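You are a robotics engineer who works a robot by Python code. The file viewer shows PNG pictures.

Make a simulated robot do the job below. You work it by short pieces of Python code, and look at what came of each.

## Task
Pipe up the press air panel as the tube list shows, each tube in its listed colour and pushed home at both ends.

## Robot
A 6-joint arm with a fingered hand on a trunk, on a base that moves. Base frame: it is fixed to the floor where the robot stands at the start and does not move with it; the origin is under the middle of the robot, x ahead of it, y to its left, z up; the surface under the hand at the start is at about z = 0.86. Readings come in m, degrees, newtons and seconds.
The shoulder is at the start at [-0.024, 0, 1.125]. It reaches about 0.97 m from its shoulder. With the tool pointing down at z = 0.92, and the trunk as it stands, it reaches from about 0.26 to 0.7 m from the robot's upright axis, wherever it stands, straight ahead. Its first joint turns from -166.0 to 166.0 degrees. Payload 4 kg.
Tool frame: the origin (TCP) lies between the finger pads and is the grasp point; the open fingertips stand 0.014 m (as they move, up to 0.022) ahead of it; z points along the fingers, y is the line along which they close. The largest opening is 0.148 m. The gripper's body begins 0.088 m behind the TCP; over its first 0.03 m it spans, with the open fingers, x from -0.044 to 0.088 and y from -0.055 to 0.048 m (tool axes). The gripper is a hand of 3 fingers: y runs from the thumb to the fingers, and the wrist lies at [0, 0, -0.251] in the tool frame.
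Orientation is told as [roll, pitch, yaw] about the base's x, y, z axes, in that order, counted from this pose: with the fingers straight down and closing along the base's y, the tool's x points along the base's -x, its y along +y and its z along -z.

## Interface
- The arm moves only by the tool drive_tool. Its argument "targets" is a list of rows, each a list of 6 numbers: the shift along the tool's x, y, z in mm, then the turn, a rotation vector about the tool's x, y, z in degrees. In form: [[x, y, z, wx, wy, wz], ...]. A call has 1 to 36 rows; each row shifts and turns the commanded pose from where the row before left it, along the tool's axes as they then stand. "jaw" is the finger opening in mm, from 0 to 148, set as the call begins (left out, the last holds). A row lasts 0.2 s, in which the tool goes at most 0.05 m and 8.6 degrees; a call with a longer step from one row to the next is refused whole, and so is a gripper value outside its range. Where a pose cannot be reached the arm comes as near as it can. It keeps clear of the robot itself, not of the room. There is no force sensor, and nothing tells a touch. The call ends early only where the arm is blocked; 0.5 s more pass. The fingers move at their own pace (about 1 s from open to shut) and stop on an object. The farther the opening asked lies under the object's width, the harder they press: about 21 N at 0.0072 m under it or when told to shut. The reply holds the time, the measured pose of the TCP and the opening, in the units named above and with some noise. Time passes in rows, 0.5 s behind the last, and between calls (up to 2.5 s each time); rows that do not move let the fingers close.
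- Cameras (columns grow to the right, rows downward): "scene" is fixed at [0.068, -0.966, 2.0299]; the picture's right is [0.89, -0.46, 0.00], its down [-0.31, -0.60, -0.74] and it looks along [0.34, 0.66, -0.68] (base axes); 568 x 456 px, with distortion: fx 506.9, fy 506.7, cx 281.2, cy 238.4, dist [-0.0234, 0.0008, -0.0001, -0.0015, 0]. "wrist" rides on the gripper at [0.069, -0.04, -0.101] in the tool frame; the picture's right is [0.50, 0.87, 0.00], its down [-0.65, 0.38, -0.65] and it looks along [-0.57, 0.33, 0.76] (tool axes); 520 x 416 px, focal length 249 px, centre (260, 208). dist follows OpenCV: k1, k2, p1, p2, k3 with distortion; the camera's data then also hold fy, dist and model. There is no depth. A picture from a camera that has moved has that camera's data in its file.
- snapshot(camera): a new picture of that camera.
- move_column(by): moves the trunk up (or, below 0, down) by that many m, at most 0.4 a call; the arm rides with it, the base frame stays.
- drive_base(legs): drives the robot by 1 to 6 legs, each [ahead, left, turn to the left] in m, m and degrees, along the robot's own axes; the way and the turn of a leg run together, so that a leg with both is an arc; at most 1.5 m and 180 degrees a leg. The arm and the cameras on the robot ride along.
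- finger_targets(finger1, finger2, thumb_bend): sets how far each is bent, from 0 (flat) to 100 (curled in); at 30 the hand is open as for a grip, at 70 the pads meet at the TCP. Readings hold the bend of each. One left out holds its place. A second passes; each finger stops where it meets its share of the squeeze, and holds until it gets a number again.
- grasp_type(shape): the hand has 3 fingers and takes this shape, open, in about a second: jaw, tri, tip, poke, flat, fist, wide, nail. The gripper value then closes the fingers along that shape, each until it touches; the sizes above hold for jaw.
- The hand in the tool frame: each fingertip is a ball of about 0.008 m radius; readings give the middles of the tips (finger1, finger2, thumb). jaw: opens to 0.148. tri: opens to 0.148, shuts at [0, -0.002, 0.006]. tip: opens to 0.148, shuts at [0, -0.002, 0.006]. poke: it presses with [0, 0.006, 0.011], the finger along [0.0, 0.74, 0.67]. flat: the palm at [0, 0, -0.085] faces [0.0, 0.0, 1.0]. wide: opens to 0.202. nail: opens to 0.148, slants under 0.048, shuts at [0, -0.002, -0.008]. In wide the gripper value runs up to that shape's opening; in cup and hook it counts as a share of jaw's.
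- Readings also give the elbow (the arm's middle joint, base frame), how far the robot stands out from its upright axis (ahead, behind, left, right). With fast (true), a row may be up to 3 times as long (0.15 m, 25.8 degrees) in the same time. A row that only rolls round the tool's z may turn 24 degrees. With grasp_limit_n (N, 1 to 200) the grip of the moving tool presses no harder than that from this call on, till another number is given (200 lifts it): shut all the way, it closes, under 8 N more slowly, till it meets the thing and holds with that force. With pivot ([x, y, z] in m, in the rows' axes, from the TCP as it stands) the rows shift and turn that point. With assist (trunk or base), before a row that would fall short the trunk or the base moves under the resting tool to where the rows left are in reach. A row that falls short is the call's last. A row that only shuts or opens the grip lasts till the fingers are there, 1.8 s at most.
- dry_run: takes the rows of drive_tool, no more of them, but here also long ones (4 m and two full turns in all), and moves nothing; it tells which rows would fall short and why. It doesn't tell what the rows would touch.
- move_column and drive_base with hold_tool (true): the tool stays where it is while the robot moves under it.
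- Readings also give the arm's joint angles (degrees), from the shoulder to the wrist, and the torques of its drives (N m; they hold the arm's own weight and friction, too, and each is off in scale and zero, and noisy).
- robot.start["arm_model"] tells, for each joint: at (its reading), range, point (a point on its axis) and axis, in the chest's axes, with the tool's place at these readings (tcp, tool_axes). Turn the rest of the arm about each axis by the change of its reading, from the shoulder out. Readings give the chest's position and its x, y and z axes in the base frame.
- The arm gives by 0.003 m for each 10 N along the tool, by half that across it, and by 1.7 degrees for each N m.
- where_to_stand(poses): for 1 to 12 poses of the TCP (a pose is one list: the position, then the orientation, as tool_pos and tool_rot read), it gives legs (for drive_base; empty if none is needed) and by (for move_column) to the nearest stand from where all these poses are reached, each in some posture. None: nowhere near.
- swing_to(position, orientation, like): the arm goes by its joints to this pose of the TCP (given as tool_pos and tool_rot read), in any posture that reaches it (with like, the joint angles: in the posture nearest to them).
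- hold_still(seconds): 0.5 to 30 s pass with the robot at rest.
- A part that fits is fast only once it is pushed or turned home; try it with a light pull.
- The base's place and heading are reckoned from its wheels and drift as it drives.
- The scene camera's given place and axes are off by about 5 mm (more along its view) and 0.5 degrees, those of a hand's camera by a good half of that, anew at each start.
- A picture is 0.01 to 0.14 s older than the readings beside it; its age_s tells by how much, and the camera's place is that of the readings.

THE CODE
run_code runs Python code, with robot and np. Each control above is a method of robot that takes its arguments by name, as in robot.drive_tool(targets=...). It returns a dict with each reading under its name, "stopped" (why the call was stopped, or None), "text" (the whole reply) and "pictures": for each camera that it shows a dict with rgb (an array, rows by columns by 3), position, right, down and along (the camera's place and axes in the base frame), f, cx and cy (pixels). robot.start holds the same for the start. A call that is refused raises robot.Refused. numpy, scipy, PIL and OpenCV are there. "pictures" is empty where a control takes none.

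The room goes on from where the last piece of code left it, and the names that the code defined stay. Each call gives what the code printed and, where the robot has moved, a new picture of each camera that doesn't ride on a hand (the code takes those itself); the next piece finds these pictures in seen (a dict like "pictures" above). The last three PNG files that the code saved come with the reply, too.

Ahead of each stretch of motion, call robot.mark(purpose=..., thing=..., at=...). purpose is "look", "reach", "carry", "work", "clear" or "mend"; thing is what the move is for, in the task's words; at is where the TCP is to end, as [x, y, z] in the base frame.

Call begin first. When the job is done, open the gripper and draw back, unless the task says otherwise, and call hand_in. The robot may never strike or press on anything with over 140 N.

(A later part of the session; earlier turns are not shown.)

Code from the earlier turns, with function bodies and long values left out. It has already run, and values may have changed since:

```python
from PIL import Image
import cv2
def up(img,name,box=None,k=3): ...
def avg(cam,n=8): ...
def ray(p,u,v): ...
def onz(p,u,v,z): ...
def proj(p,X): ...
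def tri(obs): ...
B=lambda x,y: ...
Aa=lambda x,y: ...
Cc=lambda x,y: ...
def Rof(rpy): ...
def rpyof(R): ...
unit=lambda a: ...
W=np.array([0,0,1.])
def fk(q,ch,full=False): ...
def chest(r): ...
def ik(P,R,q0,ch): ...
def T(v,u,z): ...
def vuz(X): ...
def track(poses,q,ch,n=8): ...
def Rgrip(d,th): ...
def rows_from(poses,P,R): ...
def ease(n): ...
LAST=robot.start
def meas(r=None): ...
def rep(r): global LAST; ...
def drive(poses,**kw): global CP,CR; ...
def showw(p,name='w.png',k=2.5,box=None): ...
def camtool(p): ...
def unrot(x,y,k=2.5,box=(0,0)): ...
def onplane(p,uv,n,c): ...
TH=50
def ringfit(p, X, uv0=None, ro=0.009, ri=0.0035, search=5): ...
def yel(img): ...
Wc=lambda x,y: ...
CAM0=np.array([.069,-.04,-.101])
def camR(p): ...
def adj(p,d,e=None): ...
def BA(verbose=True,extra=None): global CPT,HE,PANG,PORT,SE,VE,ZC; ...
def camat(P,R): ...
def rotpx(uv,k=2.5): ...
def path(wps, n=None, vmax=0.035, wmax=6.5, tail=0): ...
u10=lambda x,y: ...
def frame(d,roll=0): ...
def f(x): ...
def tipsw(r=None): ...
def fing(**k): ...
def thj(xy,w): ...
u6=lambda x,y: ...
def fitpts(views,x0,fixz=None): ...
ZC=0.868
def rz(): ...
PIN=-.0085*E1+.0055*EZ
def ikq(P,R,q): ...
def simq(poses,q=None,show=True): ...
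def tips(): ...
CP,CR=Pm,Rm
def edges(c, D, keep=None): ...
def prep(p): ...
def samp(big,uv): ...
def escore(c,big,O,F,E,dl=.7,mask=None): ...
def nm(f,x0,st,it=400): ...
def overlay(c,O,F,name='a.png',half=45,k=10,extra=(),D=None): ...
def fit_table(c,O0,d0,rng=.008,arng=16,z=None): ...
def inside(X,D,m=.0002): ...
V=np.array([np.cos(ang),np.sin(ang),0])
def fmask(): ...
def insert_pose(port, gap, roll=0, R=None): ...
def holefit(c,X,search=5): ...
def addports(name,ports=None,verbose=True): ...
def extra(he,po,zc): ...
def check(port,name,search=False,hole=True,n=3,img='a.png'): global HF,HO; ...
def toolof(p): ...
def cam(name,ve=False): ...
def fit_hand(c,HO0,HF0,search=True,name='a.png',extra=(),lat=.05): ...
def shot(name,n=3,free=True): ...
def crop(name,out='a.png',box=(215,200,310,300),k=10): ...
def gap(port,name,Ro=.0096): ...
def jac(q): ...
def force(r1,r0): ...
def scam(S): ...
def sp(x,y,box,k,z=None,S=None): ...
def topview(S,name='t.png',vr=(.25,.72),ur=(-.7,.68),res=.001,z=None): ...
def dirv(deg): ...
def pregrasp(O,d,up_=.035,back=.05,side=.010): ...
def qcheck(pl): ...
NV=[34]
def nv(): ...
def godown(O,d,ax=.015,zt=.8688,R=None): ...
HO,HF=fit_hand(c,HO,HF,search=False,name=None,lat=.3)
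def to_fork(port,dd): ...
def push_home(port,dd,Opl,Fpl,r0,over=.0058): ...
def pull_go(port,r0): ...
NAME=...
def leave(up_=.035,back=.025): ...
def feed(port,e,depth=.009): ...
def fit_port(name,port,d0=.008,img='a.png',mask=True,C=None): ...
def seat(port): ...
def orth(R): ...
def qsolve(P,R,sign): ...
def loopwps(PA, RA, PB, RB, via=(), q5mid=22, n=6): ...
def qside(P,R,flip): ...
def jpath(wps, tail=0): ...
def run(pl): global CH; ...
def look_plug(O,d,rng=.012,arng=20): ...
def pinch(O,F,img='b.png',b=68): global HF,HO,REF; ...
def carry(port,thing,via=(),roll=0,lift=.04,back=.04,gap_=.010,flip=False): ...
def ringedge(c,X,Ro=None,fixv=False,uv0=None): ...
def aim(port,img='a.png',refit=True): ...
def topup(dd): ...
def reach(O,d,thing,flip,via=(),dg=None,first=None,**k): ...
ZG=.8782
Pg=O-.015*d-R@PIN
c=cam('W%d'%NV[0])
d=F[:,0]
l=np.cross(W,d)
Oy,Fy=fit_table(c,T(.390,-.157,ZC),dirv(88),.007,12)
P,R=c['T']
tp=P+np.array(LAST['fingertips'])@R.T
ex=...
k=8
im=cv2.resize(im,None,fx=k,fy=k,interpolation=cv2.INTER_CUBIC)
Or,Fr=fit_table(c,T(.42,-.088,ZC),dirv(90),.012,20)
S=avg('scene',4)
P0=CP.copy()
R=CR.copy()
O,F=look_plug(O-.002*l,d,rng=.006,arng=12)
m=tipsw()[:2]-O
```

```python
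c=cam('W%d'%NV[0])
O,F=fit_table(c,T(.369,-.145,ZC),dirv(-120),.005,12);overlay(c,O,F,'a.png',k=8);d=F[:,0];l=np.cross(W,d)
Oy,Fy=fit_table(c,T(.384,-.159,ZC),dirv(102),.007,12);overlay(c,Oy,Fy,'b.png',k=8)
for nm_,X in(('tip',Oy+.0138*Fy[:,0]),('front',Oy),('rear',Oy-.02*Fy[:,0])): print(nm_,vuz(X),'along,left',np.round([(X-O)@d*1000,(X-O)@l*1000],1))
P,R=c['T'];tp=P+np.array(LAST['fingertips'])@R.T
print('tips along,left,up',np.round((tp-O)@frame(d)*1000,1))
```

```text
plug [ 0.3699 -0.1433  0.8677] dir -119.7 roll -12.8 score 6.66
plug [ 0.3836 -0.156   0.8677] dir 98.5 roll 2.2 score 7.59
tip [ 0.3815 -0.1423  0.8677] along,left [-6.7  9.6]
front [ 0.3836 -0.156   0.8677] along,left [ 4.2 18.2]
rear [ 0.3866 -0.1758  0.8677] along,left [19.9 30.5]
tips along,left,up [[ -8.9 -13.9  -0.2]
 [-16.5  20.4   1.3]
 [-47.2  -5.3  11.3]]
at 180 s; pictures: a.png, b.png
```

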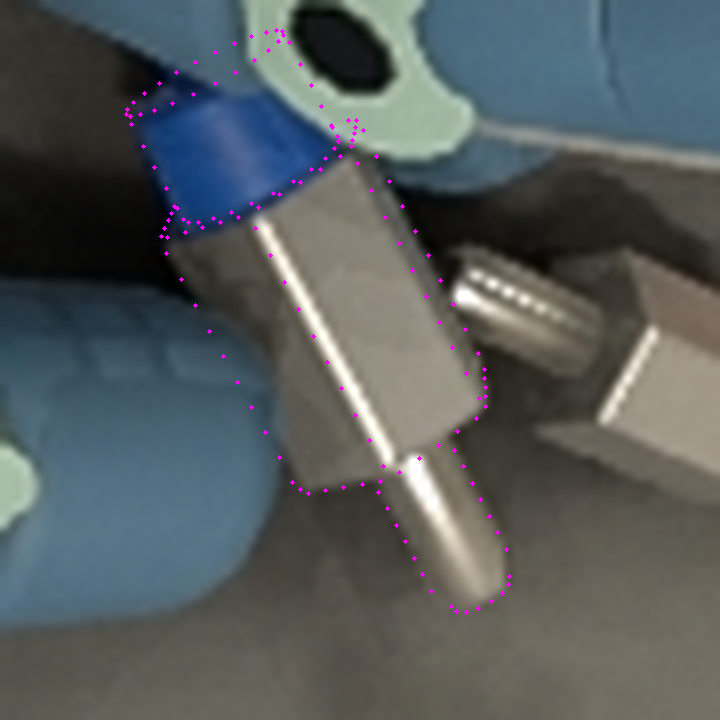

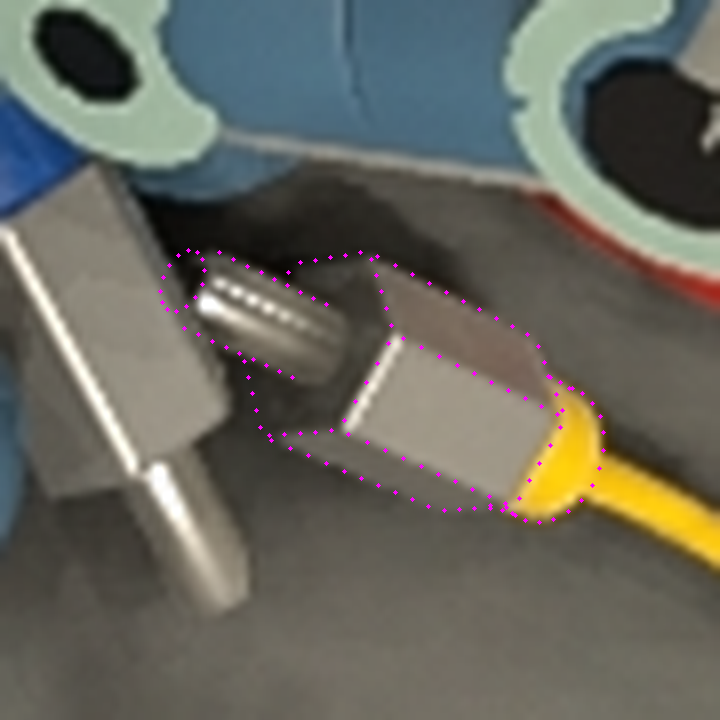

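```python
R=Rgrip(dirv(-115),TH);Pg=O-.0165*d-R@PIN;Pg[2]=ZG
print(np.round((Pg-CP)@frame(d)*1000,1))
drive(path([(Pg,R,2)]))
print(np.round((tipsw()[:2]-O)@frame(d)*1000,1))
pinch(O,F)
```

```text
[-5.2 -3.   0. ]
t 181.7 stop None tcp [ 0.3774 -0.1296  0.8803] err mm [-0.1  0.5  2.1] deg [0.22 0.01 0.11] q [-16.5  41.8 106.8 -49.3  65.5 -22.1] tq [ -0.53 -18.18  -2.85   0.14   0.58   0.01] bend [63.0, 64.0, 95.0] op 0.0262
[[-16.3 -18.9   1. ]
 [-18.1  16.    1.1]]
t 182.9 stop None tcp [ 0.3773 -0.1299  0.88  ] err mm [-0.2  0.2  1.8] deg [0.35 0.28 0.11] q [-16.4  41.9 106.7 -49.3  65.6 -22.2] tq [ -0.72 -19.19  -2.94   0.24   0.62   0.03] bend [63.0, 70.0, 95.0] op 0.0301
tips [[-6.6, 18.5, 8.4], [-4.4, -8.7, 4.3], [-24.4, 0.6, -28.4]] world [[0.3595, -0.1241, 0.8697], [0.3849, -0.134, 0.8738], [0.3925, -0.0957, 0.8797]]
tip distance 27.6
held: score 6.99 pitch up 2.5 yaw left 2.5 roll 16.1; pinch in plug frame [-20.    1.    4.5] tip(tool) [13.9  3.1 34.3] spread [2.3, 0.5, 0.2, 0.3]
at 183 s; pictures: scene, b.png
```

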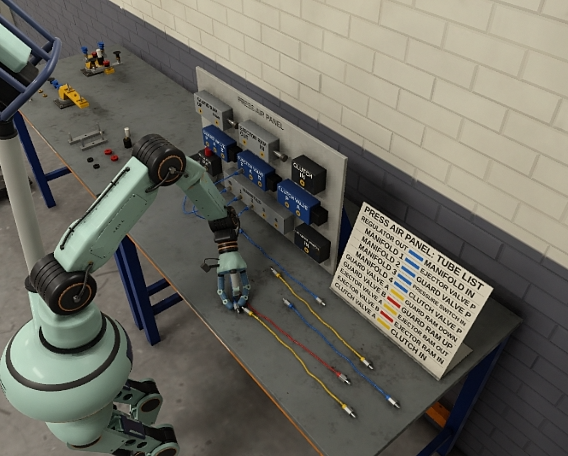

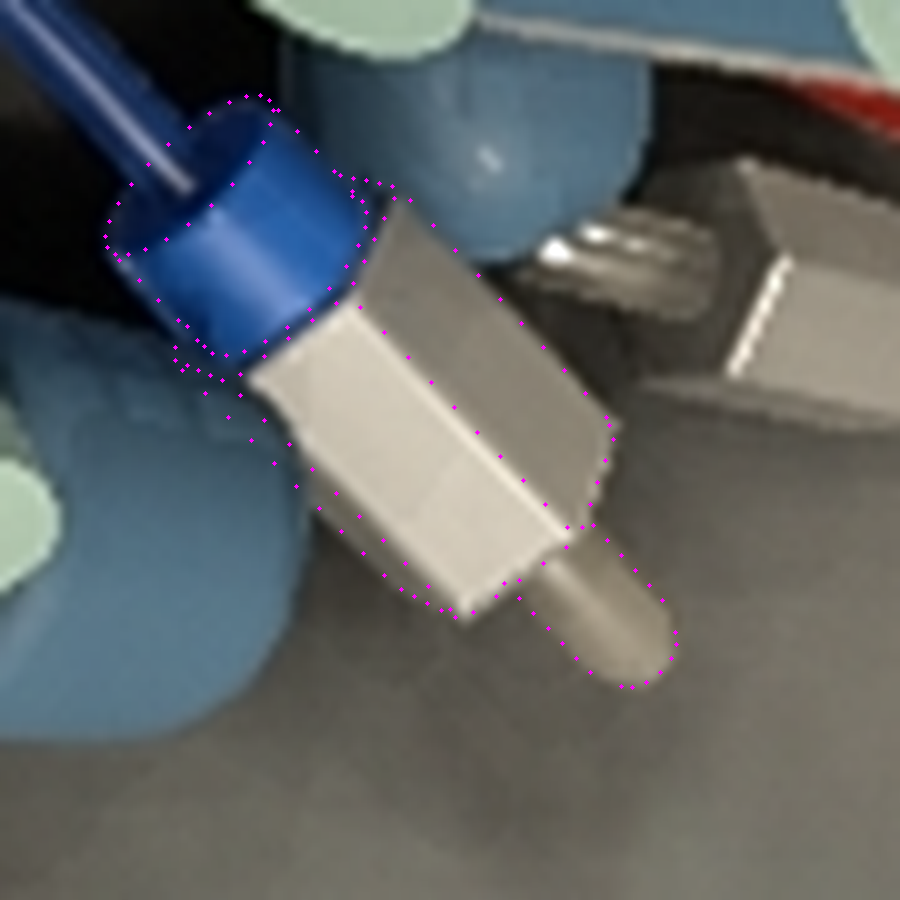

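```python
robot.mark(purpose='mend',thing='blue tube, second end',at=[float(x) for x in CP-.005*l+.003*d])
fing(finger2=64.5)
O,F=look_plug(O-.005*l+.002*d,dirv(-113),rng=.006,arng=12);d=F[:,0];l=np.cross(W,d)
c=cam('W%d'%NV[0])
Oy,Fy=fit_table(c,T(.382,-.159,ZC),dirv(105),.007,12)
for nm_,X in(('tip',Oy+.0138*Fy[:,0]),('front',Oy),('rear',Oy-.02*Fy[:,0])): print(nm_,vuz(X),'along,left',np.round([(X-O)@d*1000,(X-O)@l*1000],1))
P,R=c['T'];tp=P+np.array(LAST['fingertips'])@R.T
print('tips along,left,up',np.round((tp-O)@frame(d)*1000,1))
```

```text
t 184.7 stop None tcp [ 0.377  -0.1298  0.8799] err mm [-0.5  0.4  1.7] deg [0.31 0.19 0.11] q [-16.4  41.8 106.8 -49.3  65.5 -22.1] tq [ -0.67 -19.44  -3.27  -0.1    0.59   0.09] bend [62.0, 65.0, 96.0] op 0.03
tips [[-6.6, 18.5, 8.4], [-8.6, -17.4, 3.8], [-24.4, 0.6, -28.4]] world [[0.3592, -0.1239, 0.8695], [0.3938, -0.1347, 0.8708], [0.3922, -0.0955, 0.8796]]
plug [ 0.3683 -0.145   0.8677] dir -111.0 roll 3.2 score 7.81
plug [ 0.3835 -0.1574  0.8677] dir 99.3 roll 3.5 score 7.95
tip [ 0.3813 -0.1437  0.8677] along,left [-5.8 11.6]
front [ 0.3835 -0.1574  0.8677] along,left [ 6.1 18.6]
rear [ 0.3867 -0.1771  0.8677] along,left [23.3 28.7]
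tips along,left,up [[-16.9 -15.3   1.1]
 [-19.2  20.8   2.4]
 [-55.2   5.2  11.1]]
at 185 s; pictures: scene, w.png, a.png
```

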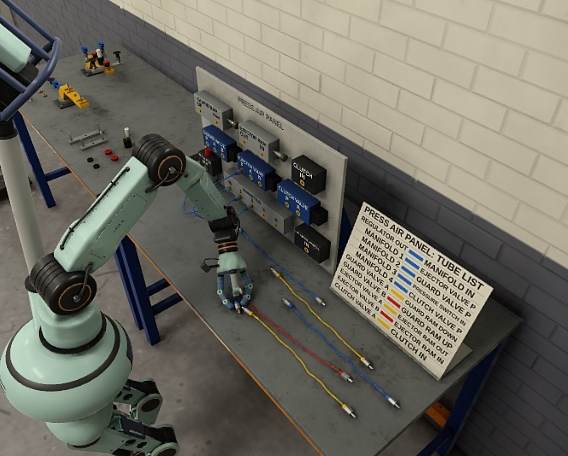

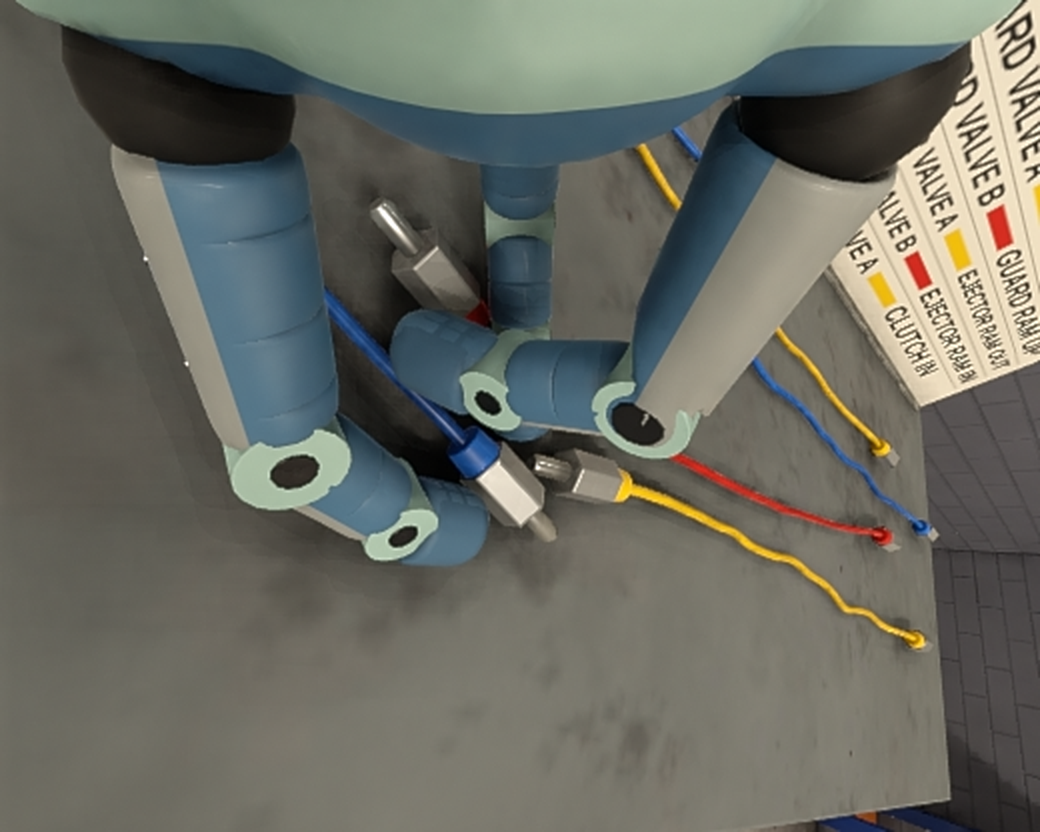

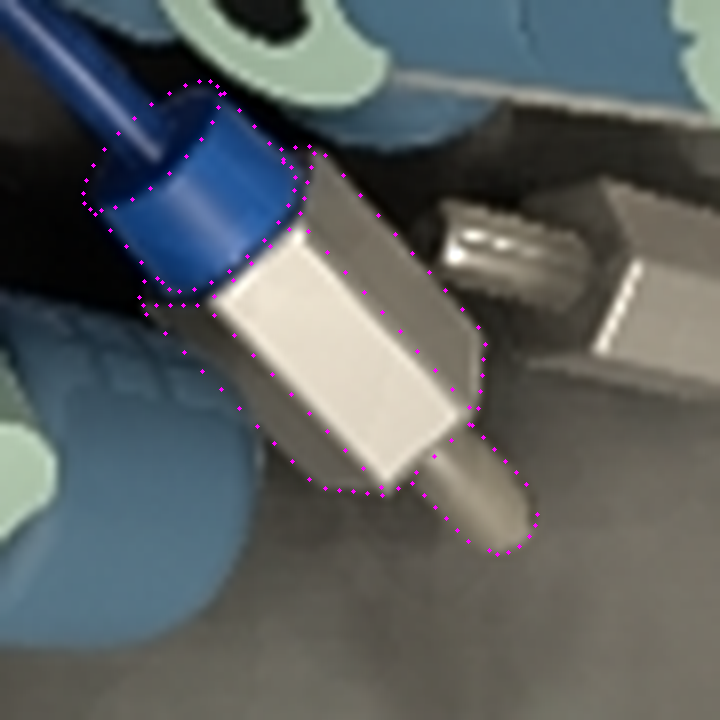

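```python
def settle(zt=.8688):
    # fingers loosely round the hex: bring the tips down to just over the table
    t=np.mean([tipsw()[:2,2].mean(),(CP+CR@np.mean(LAST['fingertips'][:2],0))[2]+.0015]);dz=min(0,max(-.0045,zt-t));print('tips z',round(t,4),'sink',round(dz*1000,1))
    if dz<-.0006: drive([(CP+.6*dz*W,CR),(CP+dz*W,CR)])
    print(np.round((tipsw()[:2]-O)@frame(F[:,0])*1000,1))
R=Rgrip(dirv(-112),TH)
drive([(CP+.002*W-.0015*l,CR),(CP+.0025*W-.0035*l+.001*d,R)]);tips()
fing(finger1=65,finger2=65)
print(np.round((tipsw()[:2]-O)@frame(F[:,0])*1000,1))
O,F=look_plug(O,d,rng=.005,arng=12)
print(np.round((tipsw()[:2]-O)@frame(F[:,0])*1000,1))
```

```text
t 185.4 stop None tcp [ 0.3737 -0.1288  0.882 ] err mm [-0.2  1.   1.3] deg [ 0.32 -0.02  0.11] q [-17.1  40.6 109.5 -51.8  63.9 -21.5] tq [ -0.59 -19.48  -3.3   -0.15   0.82   0.06] bend [62.0, 64.0, 96.0] op 0.03
tips [[-6.6, 18.5, 8.4], [-9.4, -17.4, 4.8], [-24.4, 0.6, -28.4]] world [[0.3557, -0.1239, 0.8716], [0.3907, -0.1331, 0.8717], [0.3871, -0.0939, 0.8818]]
t 186.4 stop None tcp [ 0.3738 -0.1289  0.8819] err mm [-0.1  1.   1.2] deg [0.35 0.07 0.11] q [-17.1  40.7 109.5 -51.8  63.9 -21.5] tq [ -0.53 -19.76  -2.99  -0.15   0.85   0.07] bend [65.0, 65.0, 95.0] op 0.0256
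tips [[-8.0, 15.2, 5.4], [-8.2, -14.6, 5.7], [-24.4, 0.6, -28.4]] world [[0.3601, -0.1222, 0.8724], [0.3877, -0.1334, 0.8719], [0.3872, -0.0939, 0.8817]]
[[-18.4 -15.9   4.7]
 [-17.8  13.9   4.2]]
plug [ 0.3665 -0.1444  0.8677] dir -113.1 roll 13.6 score 7.06
[[-17.8 -14.6   4.7]
 [-18.4  15.2   4.2]]
at 186 s; pictures: scene, w.png, a.png
```

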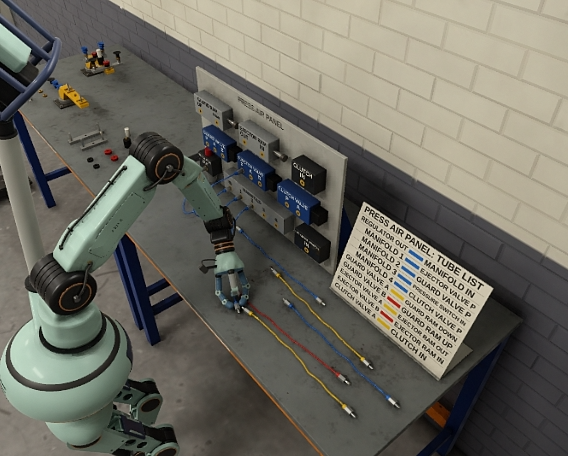

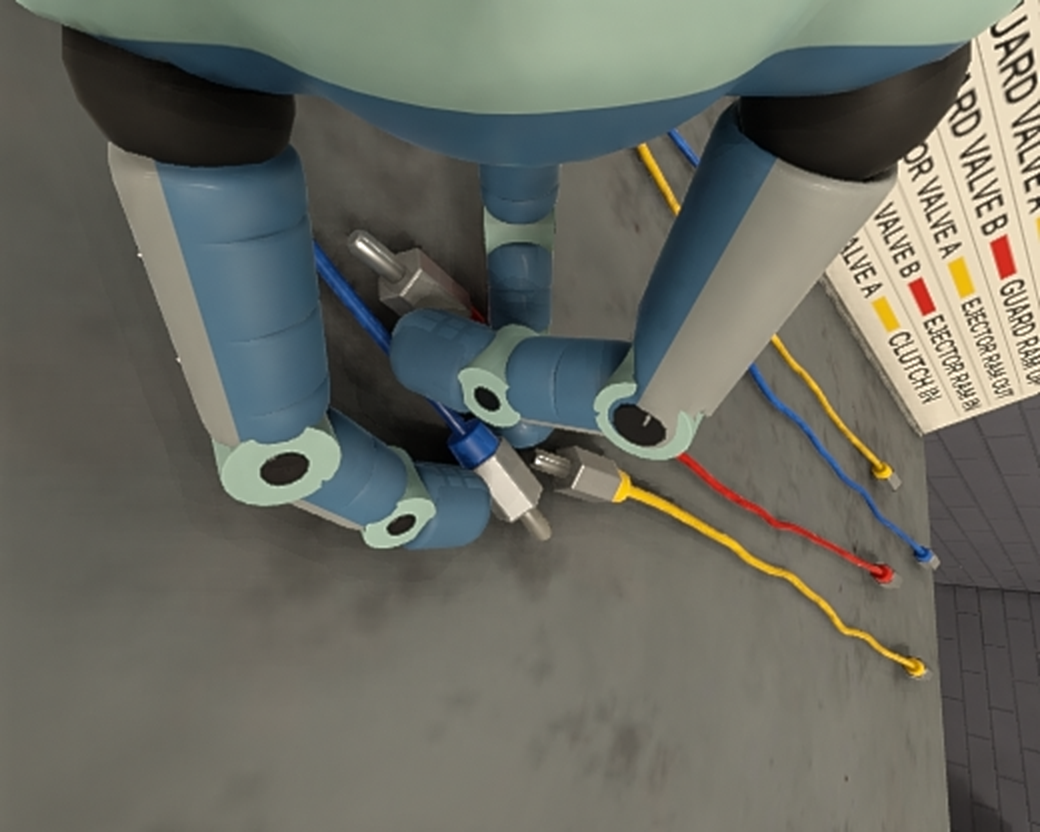

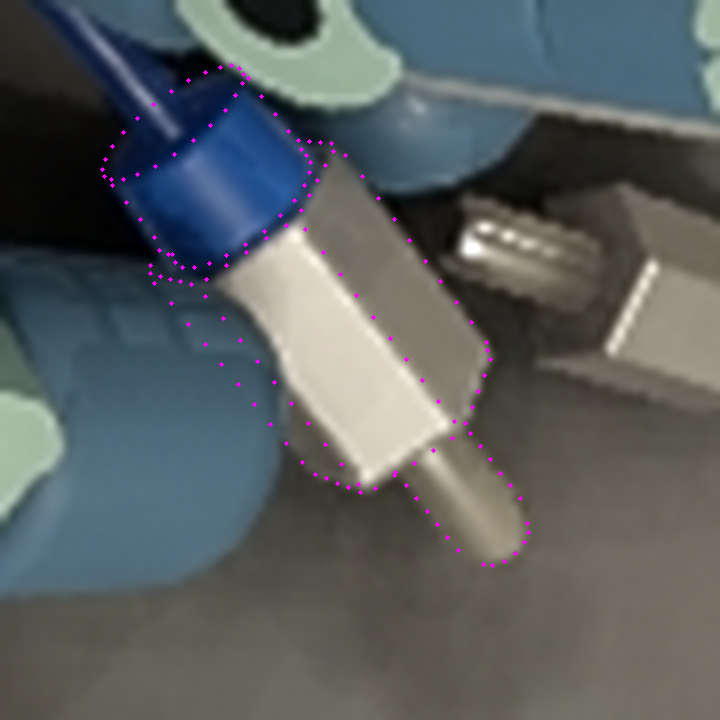

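```python
d=F[:,0];drive([(CP-.002*W+.001*d,CR),(CP-.0031*W+.0015*d,CR)]);tips()
pinch(O,F)
```

```text
t 187.3 stop None tcp [ 0.3732 -0.13    0.8797] err mm [-0.1  1.2  2.1] deg [0.45 0.04 0.11] q [-16.9  40.8 109.6 -52.1  63.7 -21.4] tq [ -0.3  -19.72  -2.79  -0.15   0.85   0.07] bend [65.0, 65.0, 94.0] op 0.0261
tips [[-8.0, 15.2, 5.4], [-8.2, -14.6, 5.7], [-24.4, 0.6, -28.4]] world [[0.3594, -0.1233, 0.8702], [0.387, -0.1345, 0.8697], [0.3866, -0.095, 0.8795]]
t 188.7 stop None tcp [ 0.373  -0.1303  0.8802] err mm [-0.3  0.9  2.6] deg [0.35 0.07 0.11] q [-16.9  40.8 109.6 -52.   63.8 -21.4] tq [ -1.05 -18.79  -3.04   0.11   0.29   0.1 ] bend [64.0, 66.0, 94.0] op 0.0275
tips [[-8.0, 15.1, 8.1], [-5.9, -11.9, 7.3], [-24.4, 0.6, -28.4]] world [[0.3586, -0.1256, 0.8689], [0.3833, -0.1364, 0.8709], [0.3864, -0.0954, 0.88]]
tip distance 27.1
held: score 7.59 pitch up 0.9 yaw left -1.2 roll 16.9; pinch in plug frame [-18.6   0.6   4.2] tip(tool) [11.1  1.7 35. ] spread [0.3, 0.5, 1.5, 1.4]
at 189 s; pictures: scene, b.png
```

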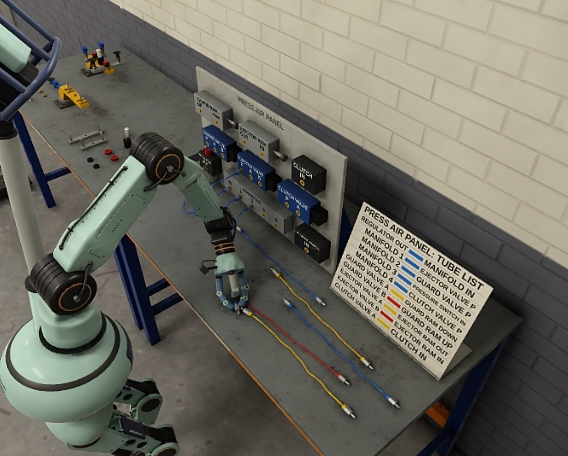

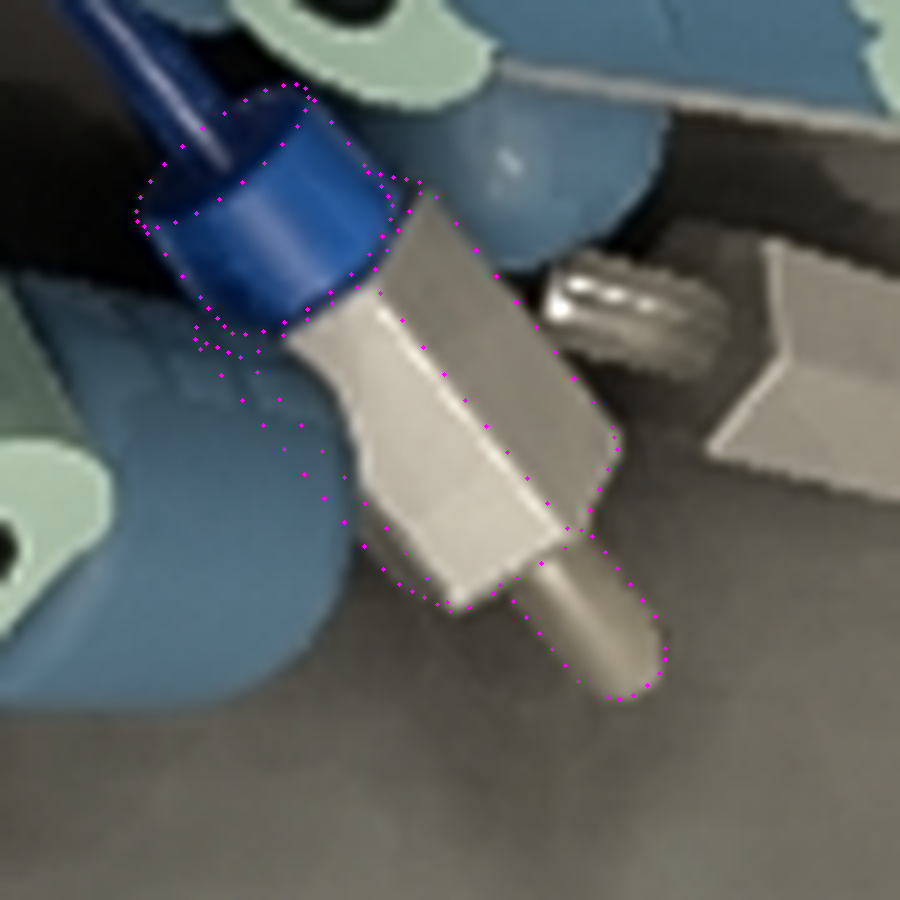

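```python
def carry2(port,thing,via,roll=0,lift=.035,back=.04,gap_=.010,flip=False,go=True,liftv=None):
    Pi,Ri=insert_pose(port,gap_,roll);f0=LAST['joint angles'][5]<0
    pl,QQ=jpath([(CP+(lift*W if liftv is None else liftv),CR,2,f0),*[(w,None,1,None) if not isinstance(w,tuple) else w for w in via],(Pi-back*V,Ri,1,flip),(Pi,Ri,2.5,flip)],tail=1)
    assert np.abs(QQ[:,3]).max()<160 and np.abs(QQ[:,5]).max()<170
    if not go:
        for P,R in pl[::2]: print(np.round(vuz(P),3),'wrist',np.round(vuz(P-.251*R[:,2]),3),'cam',np.round(vuz(P+R@CAM0),3),'dir',round(np.degrees(np.arctan2(*vuz(R@HF[:,0])[[1,0]]))),'pitch',round(np.degrees(np.arcsin((R@HF[:,0])[2]))))
        print(robot.dry_run(targets=rows_from(pl[:36],CP,CR))['text'][:300]);return
    robot.mark(purpose='carry',thing=thing+' to '+NAME[port],at=[float(x) for x in Pi])
    run(pl);tips();return aim(port)
via=[(T(.385,.04,.94),Rgrip(dirv(-48),TH-5),1,False),T(.395,.22,.965),T(.47,.36,1.03)]
carry2('GP','blue tube, second end',via,go=False)
```

```text
rows 34 q min [-62.  21.  82. -87.  38. -89.] max [-17.  40. 137. -51.  65. -22.] end [-56.  35.  82. -70.  38. -89.] pitch [40. 40. 40. 41. 43. 46. 48. 48. 46. 43. 41. 41.]
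[ 0.373 -0.131  0.885] wrist [0.445 0.047 1.047] cam [ 0.329 -0.057  0.981] dir -113 pitch 1
[ 0.373 -0.13   0.903] wrist [0.444 0.049 1.065] cam [ 0.328 -0.057  0.999] dir -113 pitch 1
[ 0.374 -0.117  0.915] wrist [0.428 0.068 1.076] cam [ 0.323 -0.048  1.011] dir -107 pitch 1
[ 0.376 -0.091  0.919] wrist [0.397 0.1   1.08 ] cam [ 0.314 -0.033  1.016] dir -97 pitch 1
[ 0.378 -0.063  0.924] wrist [0.363 0.128 1.087] cam [ 0.307 -0.019  1.022] dir -85 pitch 0
[ 0.38  -0.032  0.929] wrist [0.328 0.148 1.096] cam [ 0.302 -0.005  1.028] dir -74 pitch -1
[0.382 0.001 0.934] wrist [0.296 0.162 1.106] cam [0.301 0.009 1.034] dir -62 pitch -2
[0.385 0.036 0.939] wrist [0.27  0.173 1.116] cam [0.305 0.025 1.039] dir -51 pitch -4
[0.388 0.099 0.948] wrist [0.255 0.209 1.13 ] cam [0.316 0.072 1.051] dir -39 pitch -6
[0.392 0.17  0.958] wrist [0.246 0.253 1.144] cam [0.33  0.129 1.064] dir -28 pitch -7
[0.404 0.235 0.973] wrist [0.248 0.293 1.16 ] cam [0.351 0.186 1.079] dir -18 pitch -8
[0.433 0.291 0.998] wrist [0.268 0.328 1.183] cam [0.383 0.234 1.102] dir -12 pitch -7
[0.462 0.343 1.022] wrist [0.288 0.36  1.203] cam [0.415 0.279 1.124] dir -6 pitch -5
[0.502 0.376 1.047] wrist [0.321 0.381 1.221] cam [0.455 0.309 1.146] dir -3 pitch -3
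[0.544 0.396 1.068] wrist [0.356 0.394 1.235] cam [0.496 0.326 1.165] dir -1 pitch -1
[0.571 0.402 1.075] wrist [0.381 0.398 1.239] cam [0.522 0.332 1.171] dir 0 pitch 0
[0.588 0.402 1.075] wrist [0.398 0.398 1.239] cam [0.539 0.332 1.171] dir 0 pitch 0
[0.595 0.402 1.075] wrist [0.405 0.398 1.239] cam [0.546 0.332 1.171] dir 0 pitch 0
every row is in reach
fingertips at the last pose, as now bent (base frame): [[0.501, 0.504, 1.065], [0.495, 0.53, 1.067], [0.46, 0.509, 1.076]]
at 189 s; pictures: scene
```

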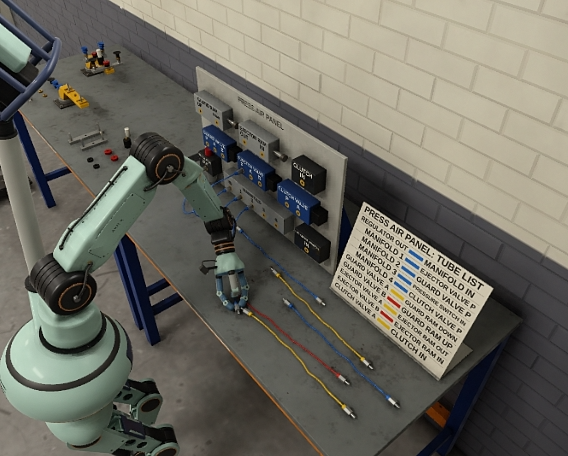

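```python
via=[(T(.41,-.02,.985),Rgrip(dirv(-58),TH),1,False),(T(.447,.13,1.07),Rgrip(dirv(-20),TH-4),1,False),T(.462,.27,1.078),T(.51,.375,1.076)]
carry2('GP','blue tube, second end',via,go=False)
```

```text
rows 34 q min [-60.   6.  82. -83.  38. -89.] max [-17.  40. 133. -51.  65. -22.] end [-56.  35.  82. -70.  38. -89.] pitch [40. 40. 40. 40. 40. 43. 44. 44. 44. 42. 41. 41.]
[ 0.373 -0.131  0.885] wrist [0.445 0.047 1.047] cam [ 0.329 -0.057  0.981] dir -113 pitch 1
[ 0.374 -0.13   0.904] wrist [0.444 0.049 1.065] cam [ 0.328 -0.057  1.   ] dir -113 pitch 1
[ 0.377 -0.12   0.92 ] wrist [0.431 0.065 1.081] cam [ 0.325 -0.051  1.016] dir -107 pitch 1
[ 0.384 -0.1    0.933] wrist [0.404 0.092 1.094] cam [ 0.321 -0.042  1.029] dir -97 pitch 1
[ 0.391 -0.078  0.947] wrist [0.375 0.114 1.108] cam [ 0.319 -0.033  1.044] dir -86 pitch 1
[ 0.399 -0.054  0.963] wrist [0.345 0.131 1.125] cam [ 0.319 -0.024  1.059] dir -74 pitch 1
[ 0.407 -0.028  0.98 ] wrist [0.317 0.141 1.141] cam [ 0.322 -0.015  1.076] dir -63 pitch 1
[0.418 0.014 1.004] wrist [0.297 0.156 1.172] cam [0.335 0.006 1.102] dir -51 pitch -1
[0.431 0.064 1.033] wrist [0.285 0.172 1.207] cam [0.353 0.036 1.132] dir -38 pitch -3
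[0.443 0.116 1.061] wrist [0.278 0.188 1.236] cam [0.375 0.07  1.16 ] dir -25 pitch -3
[0.452 0.179 1.073] wrist [0.278 0.225 1.248] cam [0.392 0.124 1.172] dir -16 pitch -3
[0.46  0.247 1.077] wrist [0.282 0.272 1.252] cam [0.407 0.186 1.177] dir -9 pitch -3
[0.479 0.308 1.077] wrist [0.298 0.319 1.251] cam [0.431 0.242 1.177] dir -4 pitch -3
[0.505 0.361 1.076] wrist [0.321 0.362 1.247] cam [0.459 0.293 1.175] dir -1 pitch -2
[0.543 0.394 1.075] wrist [0.355 0.39  1.242] cam [0.495 0.324 1.173] dir 0 pitch -1
[0.57  0.402 1.075] wrist [0.381 0.398 1.239] cam [0.522 0.332 1.171] dir 0 pitch 0
[0.588 0.402 1.075] wrist [0.398 0.398 1.239] cam [0.539 0.332 1.171] dir 0 pitch 0
[0.595 0.402 1.075] wrist [0.405 0.398 1.239] cam [0.546 0.332 1.171] dir 0 pitch 0
every row is in reach
fingertips at the last pose, as now bent (base frame): [[0.501, 0.504, 1.065], [0.495, 0.53, 1.067], [0.46, 0.509, 1.076]]
at 189 s; pictures: scene
```

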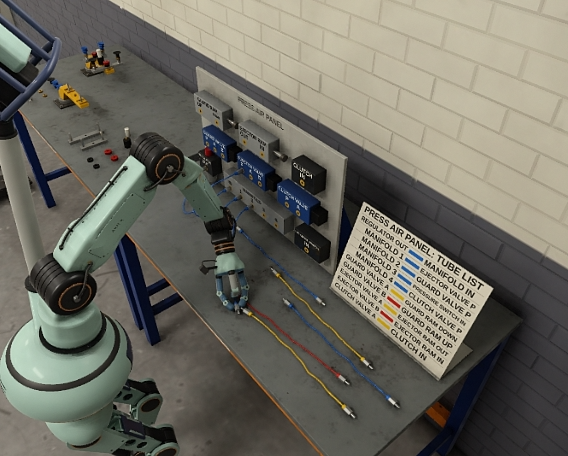

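```python
via=[(T(.41,-.02,.985),Rgrip(dirv(-58),TH),1,False),(T(.447,.13,1.07),Rgrip(dirv(-18),TH-2),1,False),(T(.465,.27,1.078),Rgrip(dirv(4),TH),1,False),T(.51,.375,1.076)]
Pi,Ri=insert_pose('GP',.010,0)
pl,QQ=jpath([(CP+.035*W,CR,2,False),*[(w,None,1,None) if not isinstance(w,tuple) else w for w in via],(Pi-.04*V,Ri,1,False),(Pi,Ri,2.5,False)],tail=1)
k=int(np.argmin([abs(vuz(P)[1]-.2) for P,R in pl]));print(k,len(pl))
robot.mark(purpose='carry',thing='blue tube, second end to '+NAME['GP'],at=[float(x) for x in Pi])
run(pl[:k+1]);tips()
n=nv();shot(n);c=cam(n);showw(c,k=2);_=fit_hand(c,HO,HF,search=False)
S=avg('scene',3);up(S['rgb'],'s.png',(130,110,300,300),5)
```

```text
rows 34 q min [-60.   5.  82. -96.  34. -89.] max [-17.  40. 134. -51.  65. -22.] end [-56.  35.  82. -70.  38. -89.] pitch [40. 40. 40. 40. 40. 42. 42. 41. 40. 41. 41. 41.]
21 35
t 193.8 stop None tcp [0.4548 0.2079 1.0762] err mm [-2.5 -1.5  1.7] deg [-0.03  0.03  0.16] q [-51.2   7.4 128.4 -93.8  36.1 -57.7] tq [ -0.91 -11.79  -6.33  -0.43   0.52   0.06] bend [63.0, 66.0, 96.0] op 0.0266
tips [[-11.0, 15.1, 8.0], [-7.3, -12.3, 7.8], [-24.4, 0.6, -28.4]] world [[0.4523, 0.193, 1.0626], [0.4569, 0.2201, 1.0656], [0.4174, 0.2105, 1.0765]]
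held: score 6.72 pitch up -0.1 yaw left -5.0 roll 24.7; pinch in plug frame [-19.1   0.9   4.6] tip(tool) [ 8.4  3.2 36. ] spread []
at 194 s; pictures: scene, w.png, a.png, s.png
```

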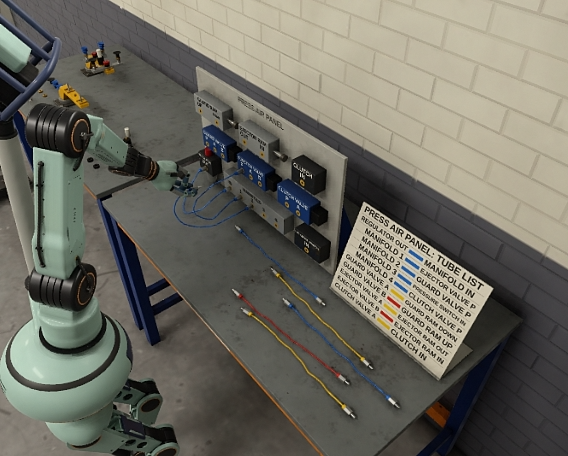

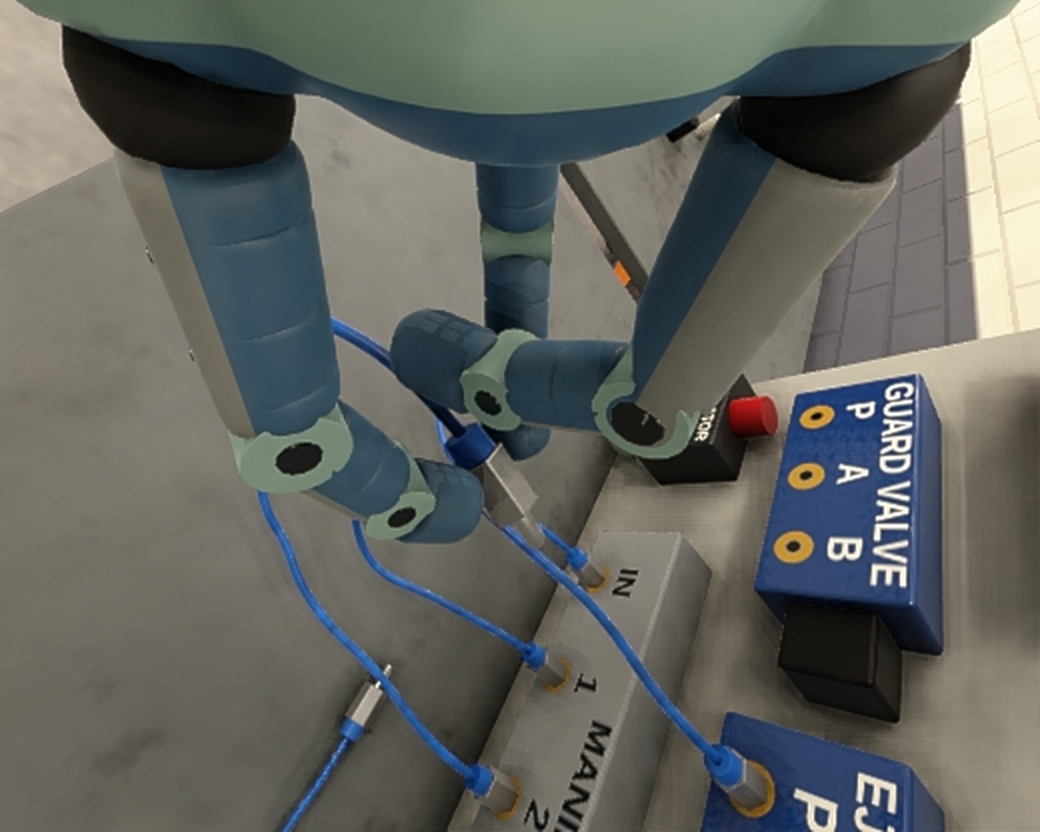

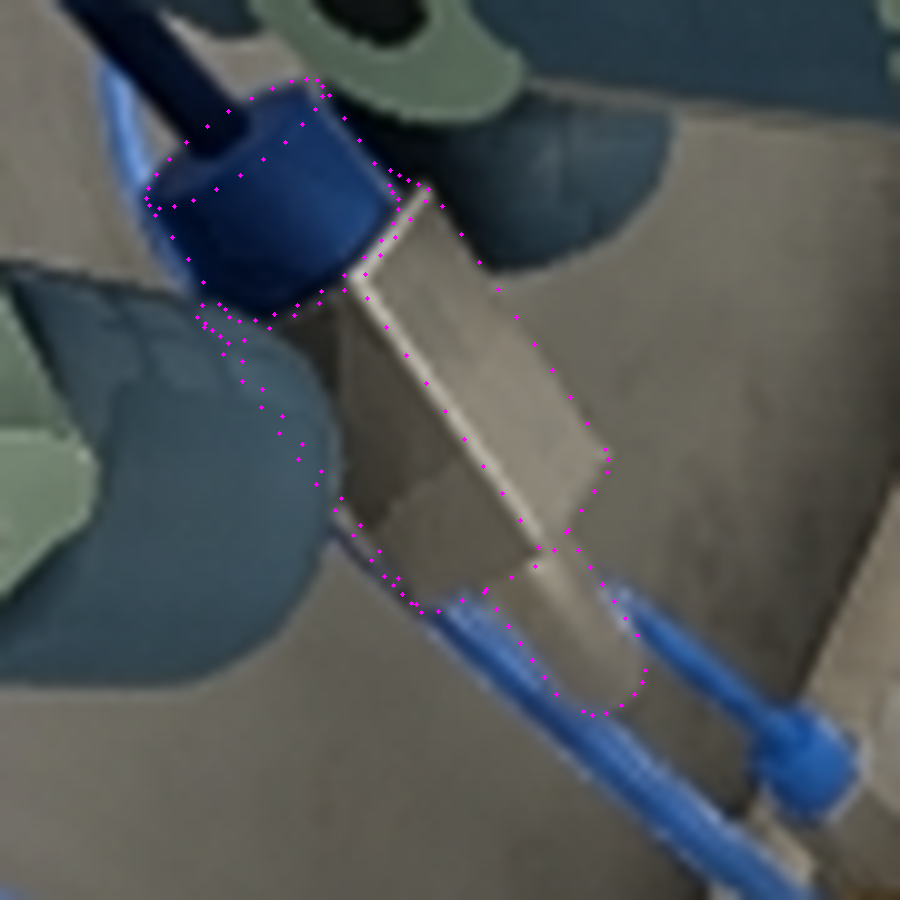

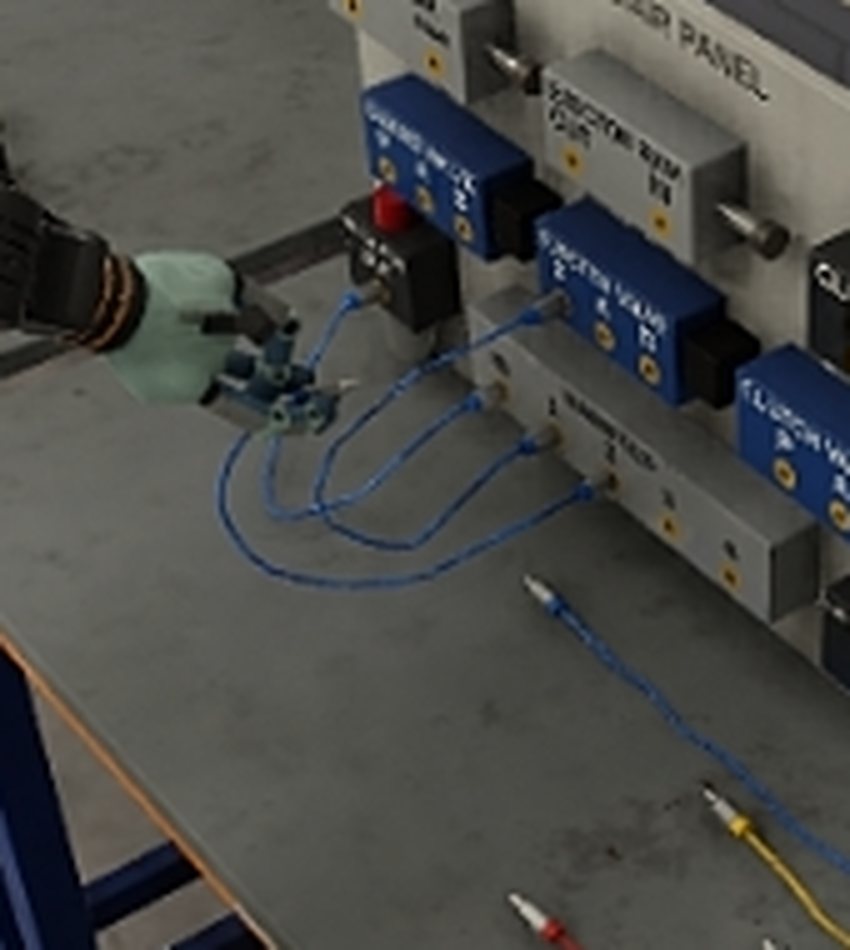

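```python
HO,HF=_;REF=n
Pi,Ri=insert_pose('GP',.010,0)
pl,QQ=jpath([(T(.475,.29,1.078),None,1,None),(T(.51,.375,1.076),None,1,None),(Pi-.04*V,Ri,1,False),(Pi,Ri,2.5,False)],tail=1)
run(pl);tips();e=aim('GP')
showw(cam('W%d'%NV[0]),k=2)
S=avg('scene',3);up(S['rgb'],'s.png',(130,110,300,300),5)
```

```text
rows 11 q min [-59.   9.  85. -93.  34. -88.] max [-52.  34. 126. -73.  36. -59.] end [-55.  34.  85. -73.  34. -88.] pitch [41. 41. 40. 40.]
t 196.6 stop None tcp [0.5961 0.402  1.0763] err mm [ 0.4  0.5 -0.9] deg [0.08 0.28 0.01] q [-55.1  33.9  84.6 -72.6  34.1 -89. ] tq [ -1.9  -21.86  -7.22  -0.48   0.03   0.14] bend [63.0, 66.0, 96.0] op 0.0266
tips [[-11.3, 14.2, 8.9], [-7.3, -12.3, 7.8], [-24.4, 0.6, -28.4]] world [[0.5968, 0.3879, 1.0619], [0.5962, 0.4144, 1.0657], [0.5588, 0.3982, 1.076]]
held: score 7.31 pitch up 0.9 yaw left -4.0 roll 23.4; pinch in plug frame [-18.8   1.2   4.5] tip(tool) [ 8.6  2.5 36. ] spread []
W85 ring R 9.81 n 72 ring-map [-0.2 -0.9 -0.6] size-plane -0.7 tip shift [0.  0.7 0.1] 
port - tip mm [ 9.95 -2.13  0.09] axis left 1.0 up 0.8 deg
at 197 s; pictures: scene, a.png, w.png, s.png
```

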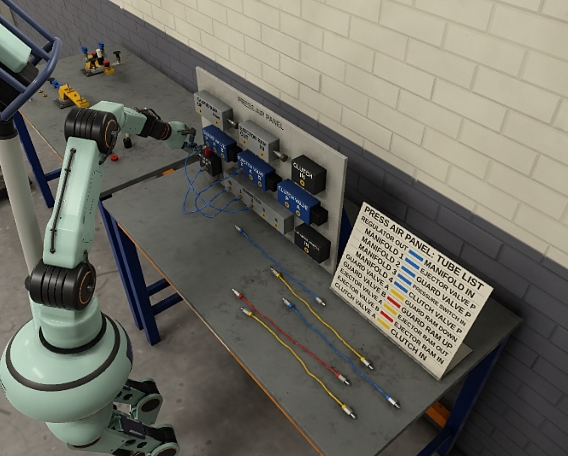

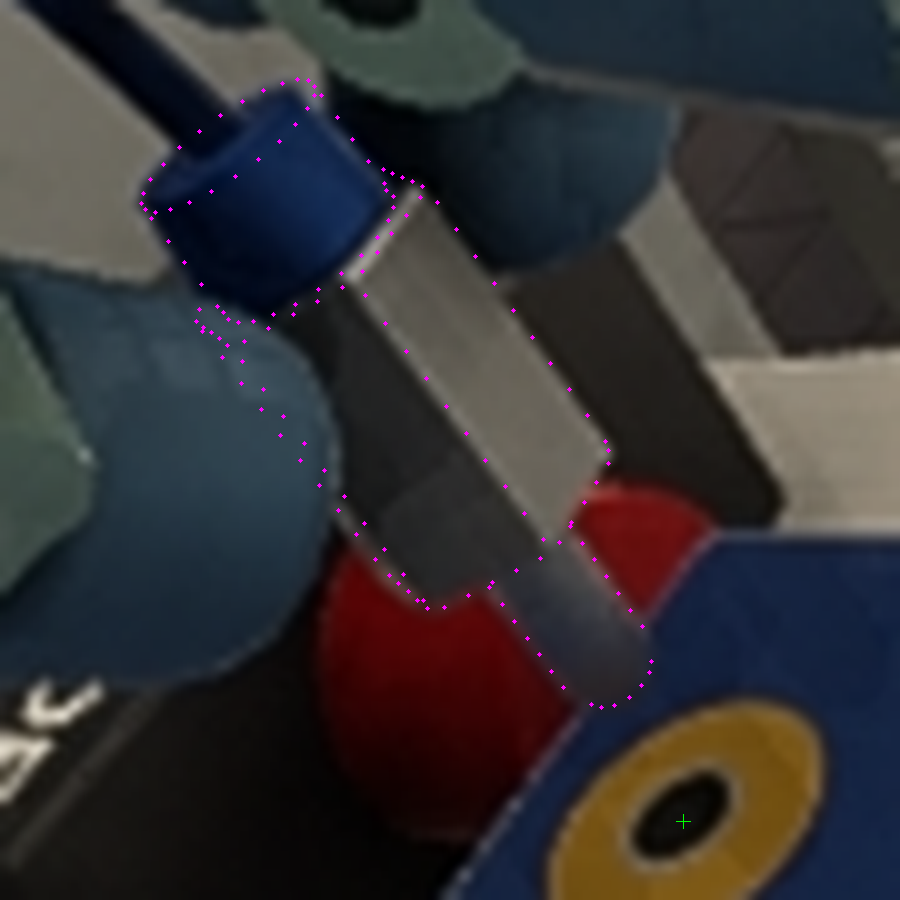

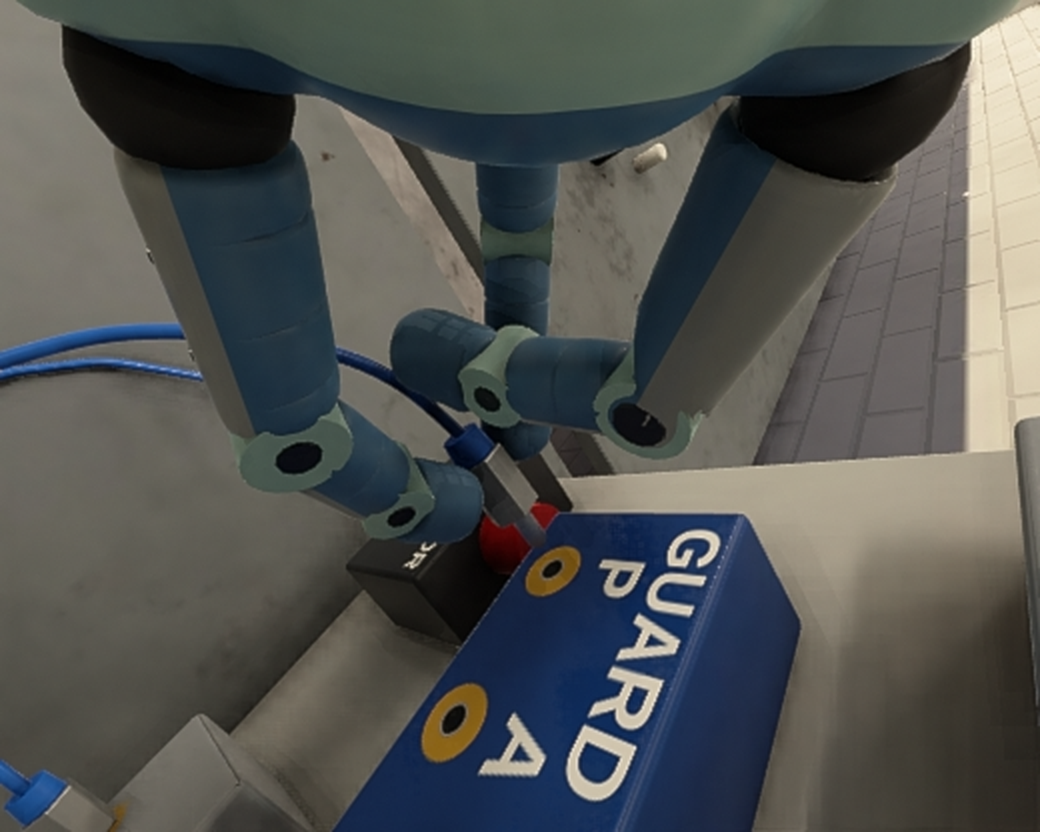

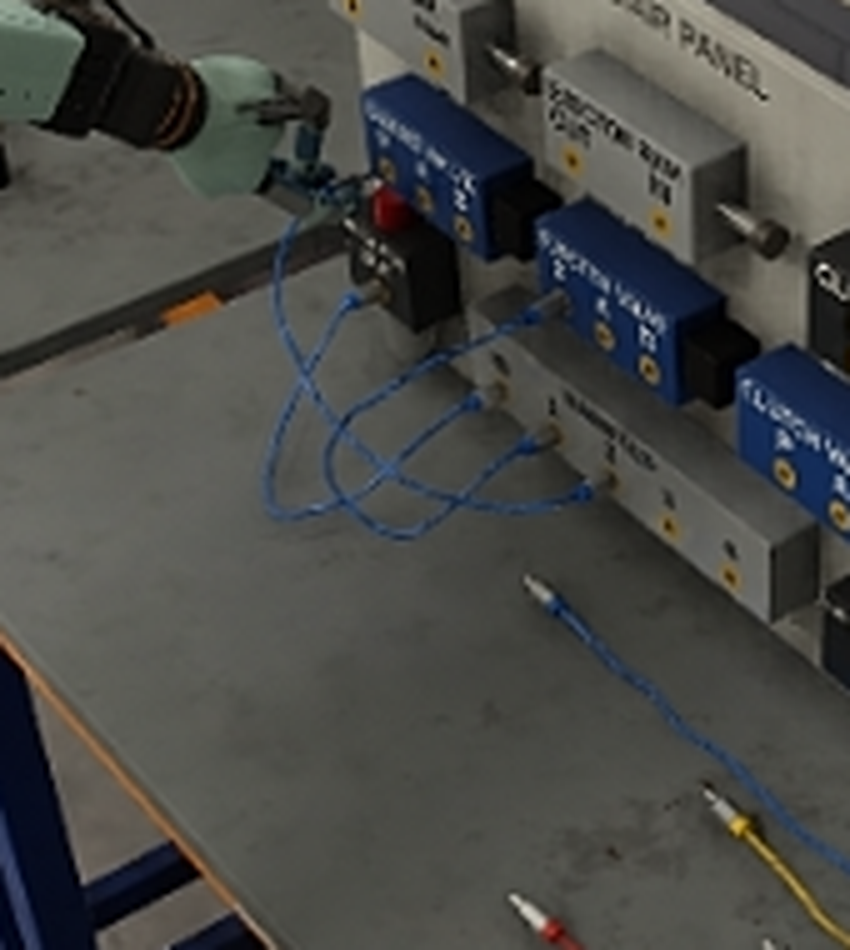

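```python
dd=feed('GP',e,depth=.0105)
```

```text
t 197.8 stop None tcp [0.6031 0.399  1.078 ] err mm [-1.4 -0.4  0.7] deg [0.08 0.28 0.01] q [-54.4  34.4  83.6 -71.8  33.7 -90.4] tq [ -1.72 -21.21  -7.82  -0.45   0.08   0.11] bend [63.0, 66.0, 94.0] op 0.0266
W86 ring R 9.83 n 64 ring-map [-0.3 -1.3  0.3] size-plane -0.8 tip shift [0. 0. 0.] 
port - tip mm [ 1.95 -0.03  0.14] axis left 1.0 up 0.8 deg
t 199.0 stop None tcp [0.6178 0.3977 1.0786] err mm [ 0.9 -1.7  1.1] deg [ 0.08  0.28 -0.09] q [-53.4  35.8  80.7 -69.6  33.4 -93.5] tq [ -1.86 -22.44  -7.14  -0.45  -0.07   0.1 ] bend [70.0, 68.0, 99.0] op 0.0208
force [-0.4  0.3  0.2]
tips [[-9.2, 3.7, 5.3], [-5.5, -10.3, 5.8], [-24.4, 0.6, -28.4]] world [[0.6163, 0.3939, 1.0681], [0.6178, 0.408, 1.0707], [0.5806, 0.3939, 1.0783]]
W87 shoulder off face 8.6 mm roll,pitch,yaw [-24.7  -0.4  -1.4] score 5.34 pinch in plug [-13.6   1.1   9.3] ring-map [-0.  -0.8 -0.2]
at 199 s; pictures: scene, c.png, a.png
```

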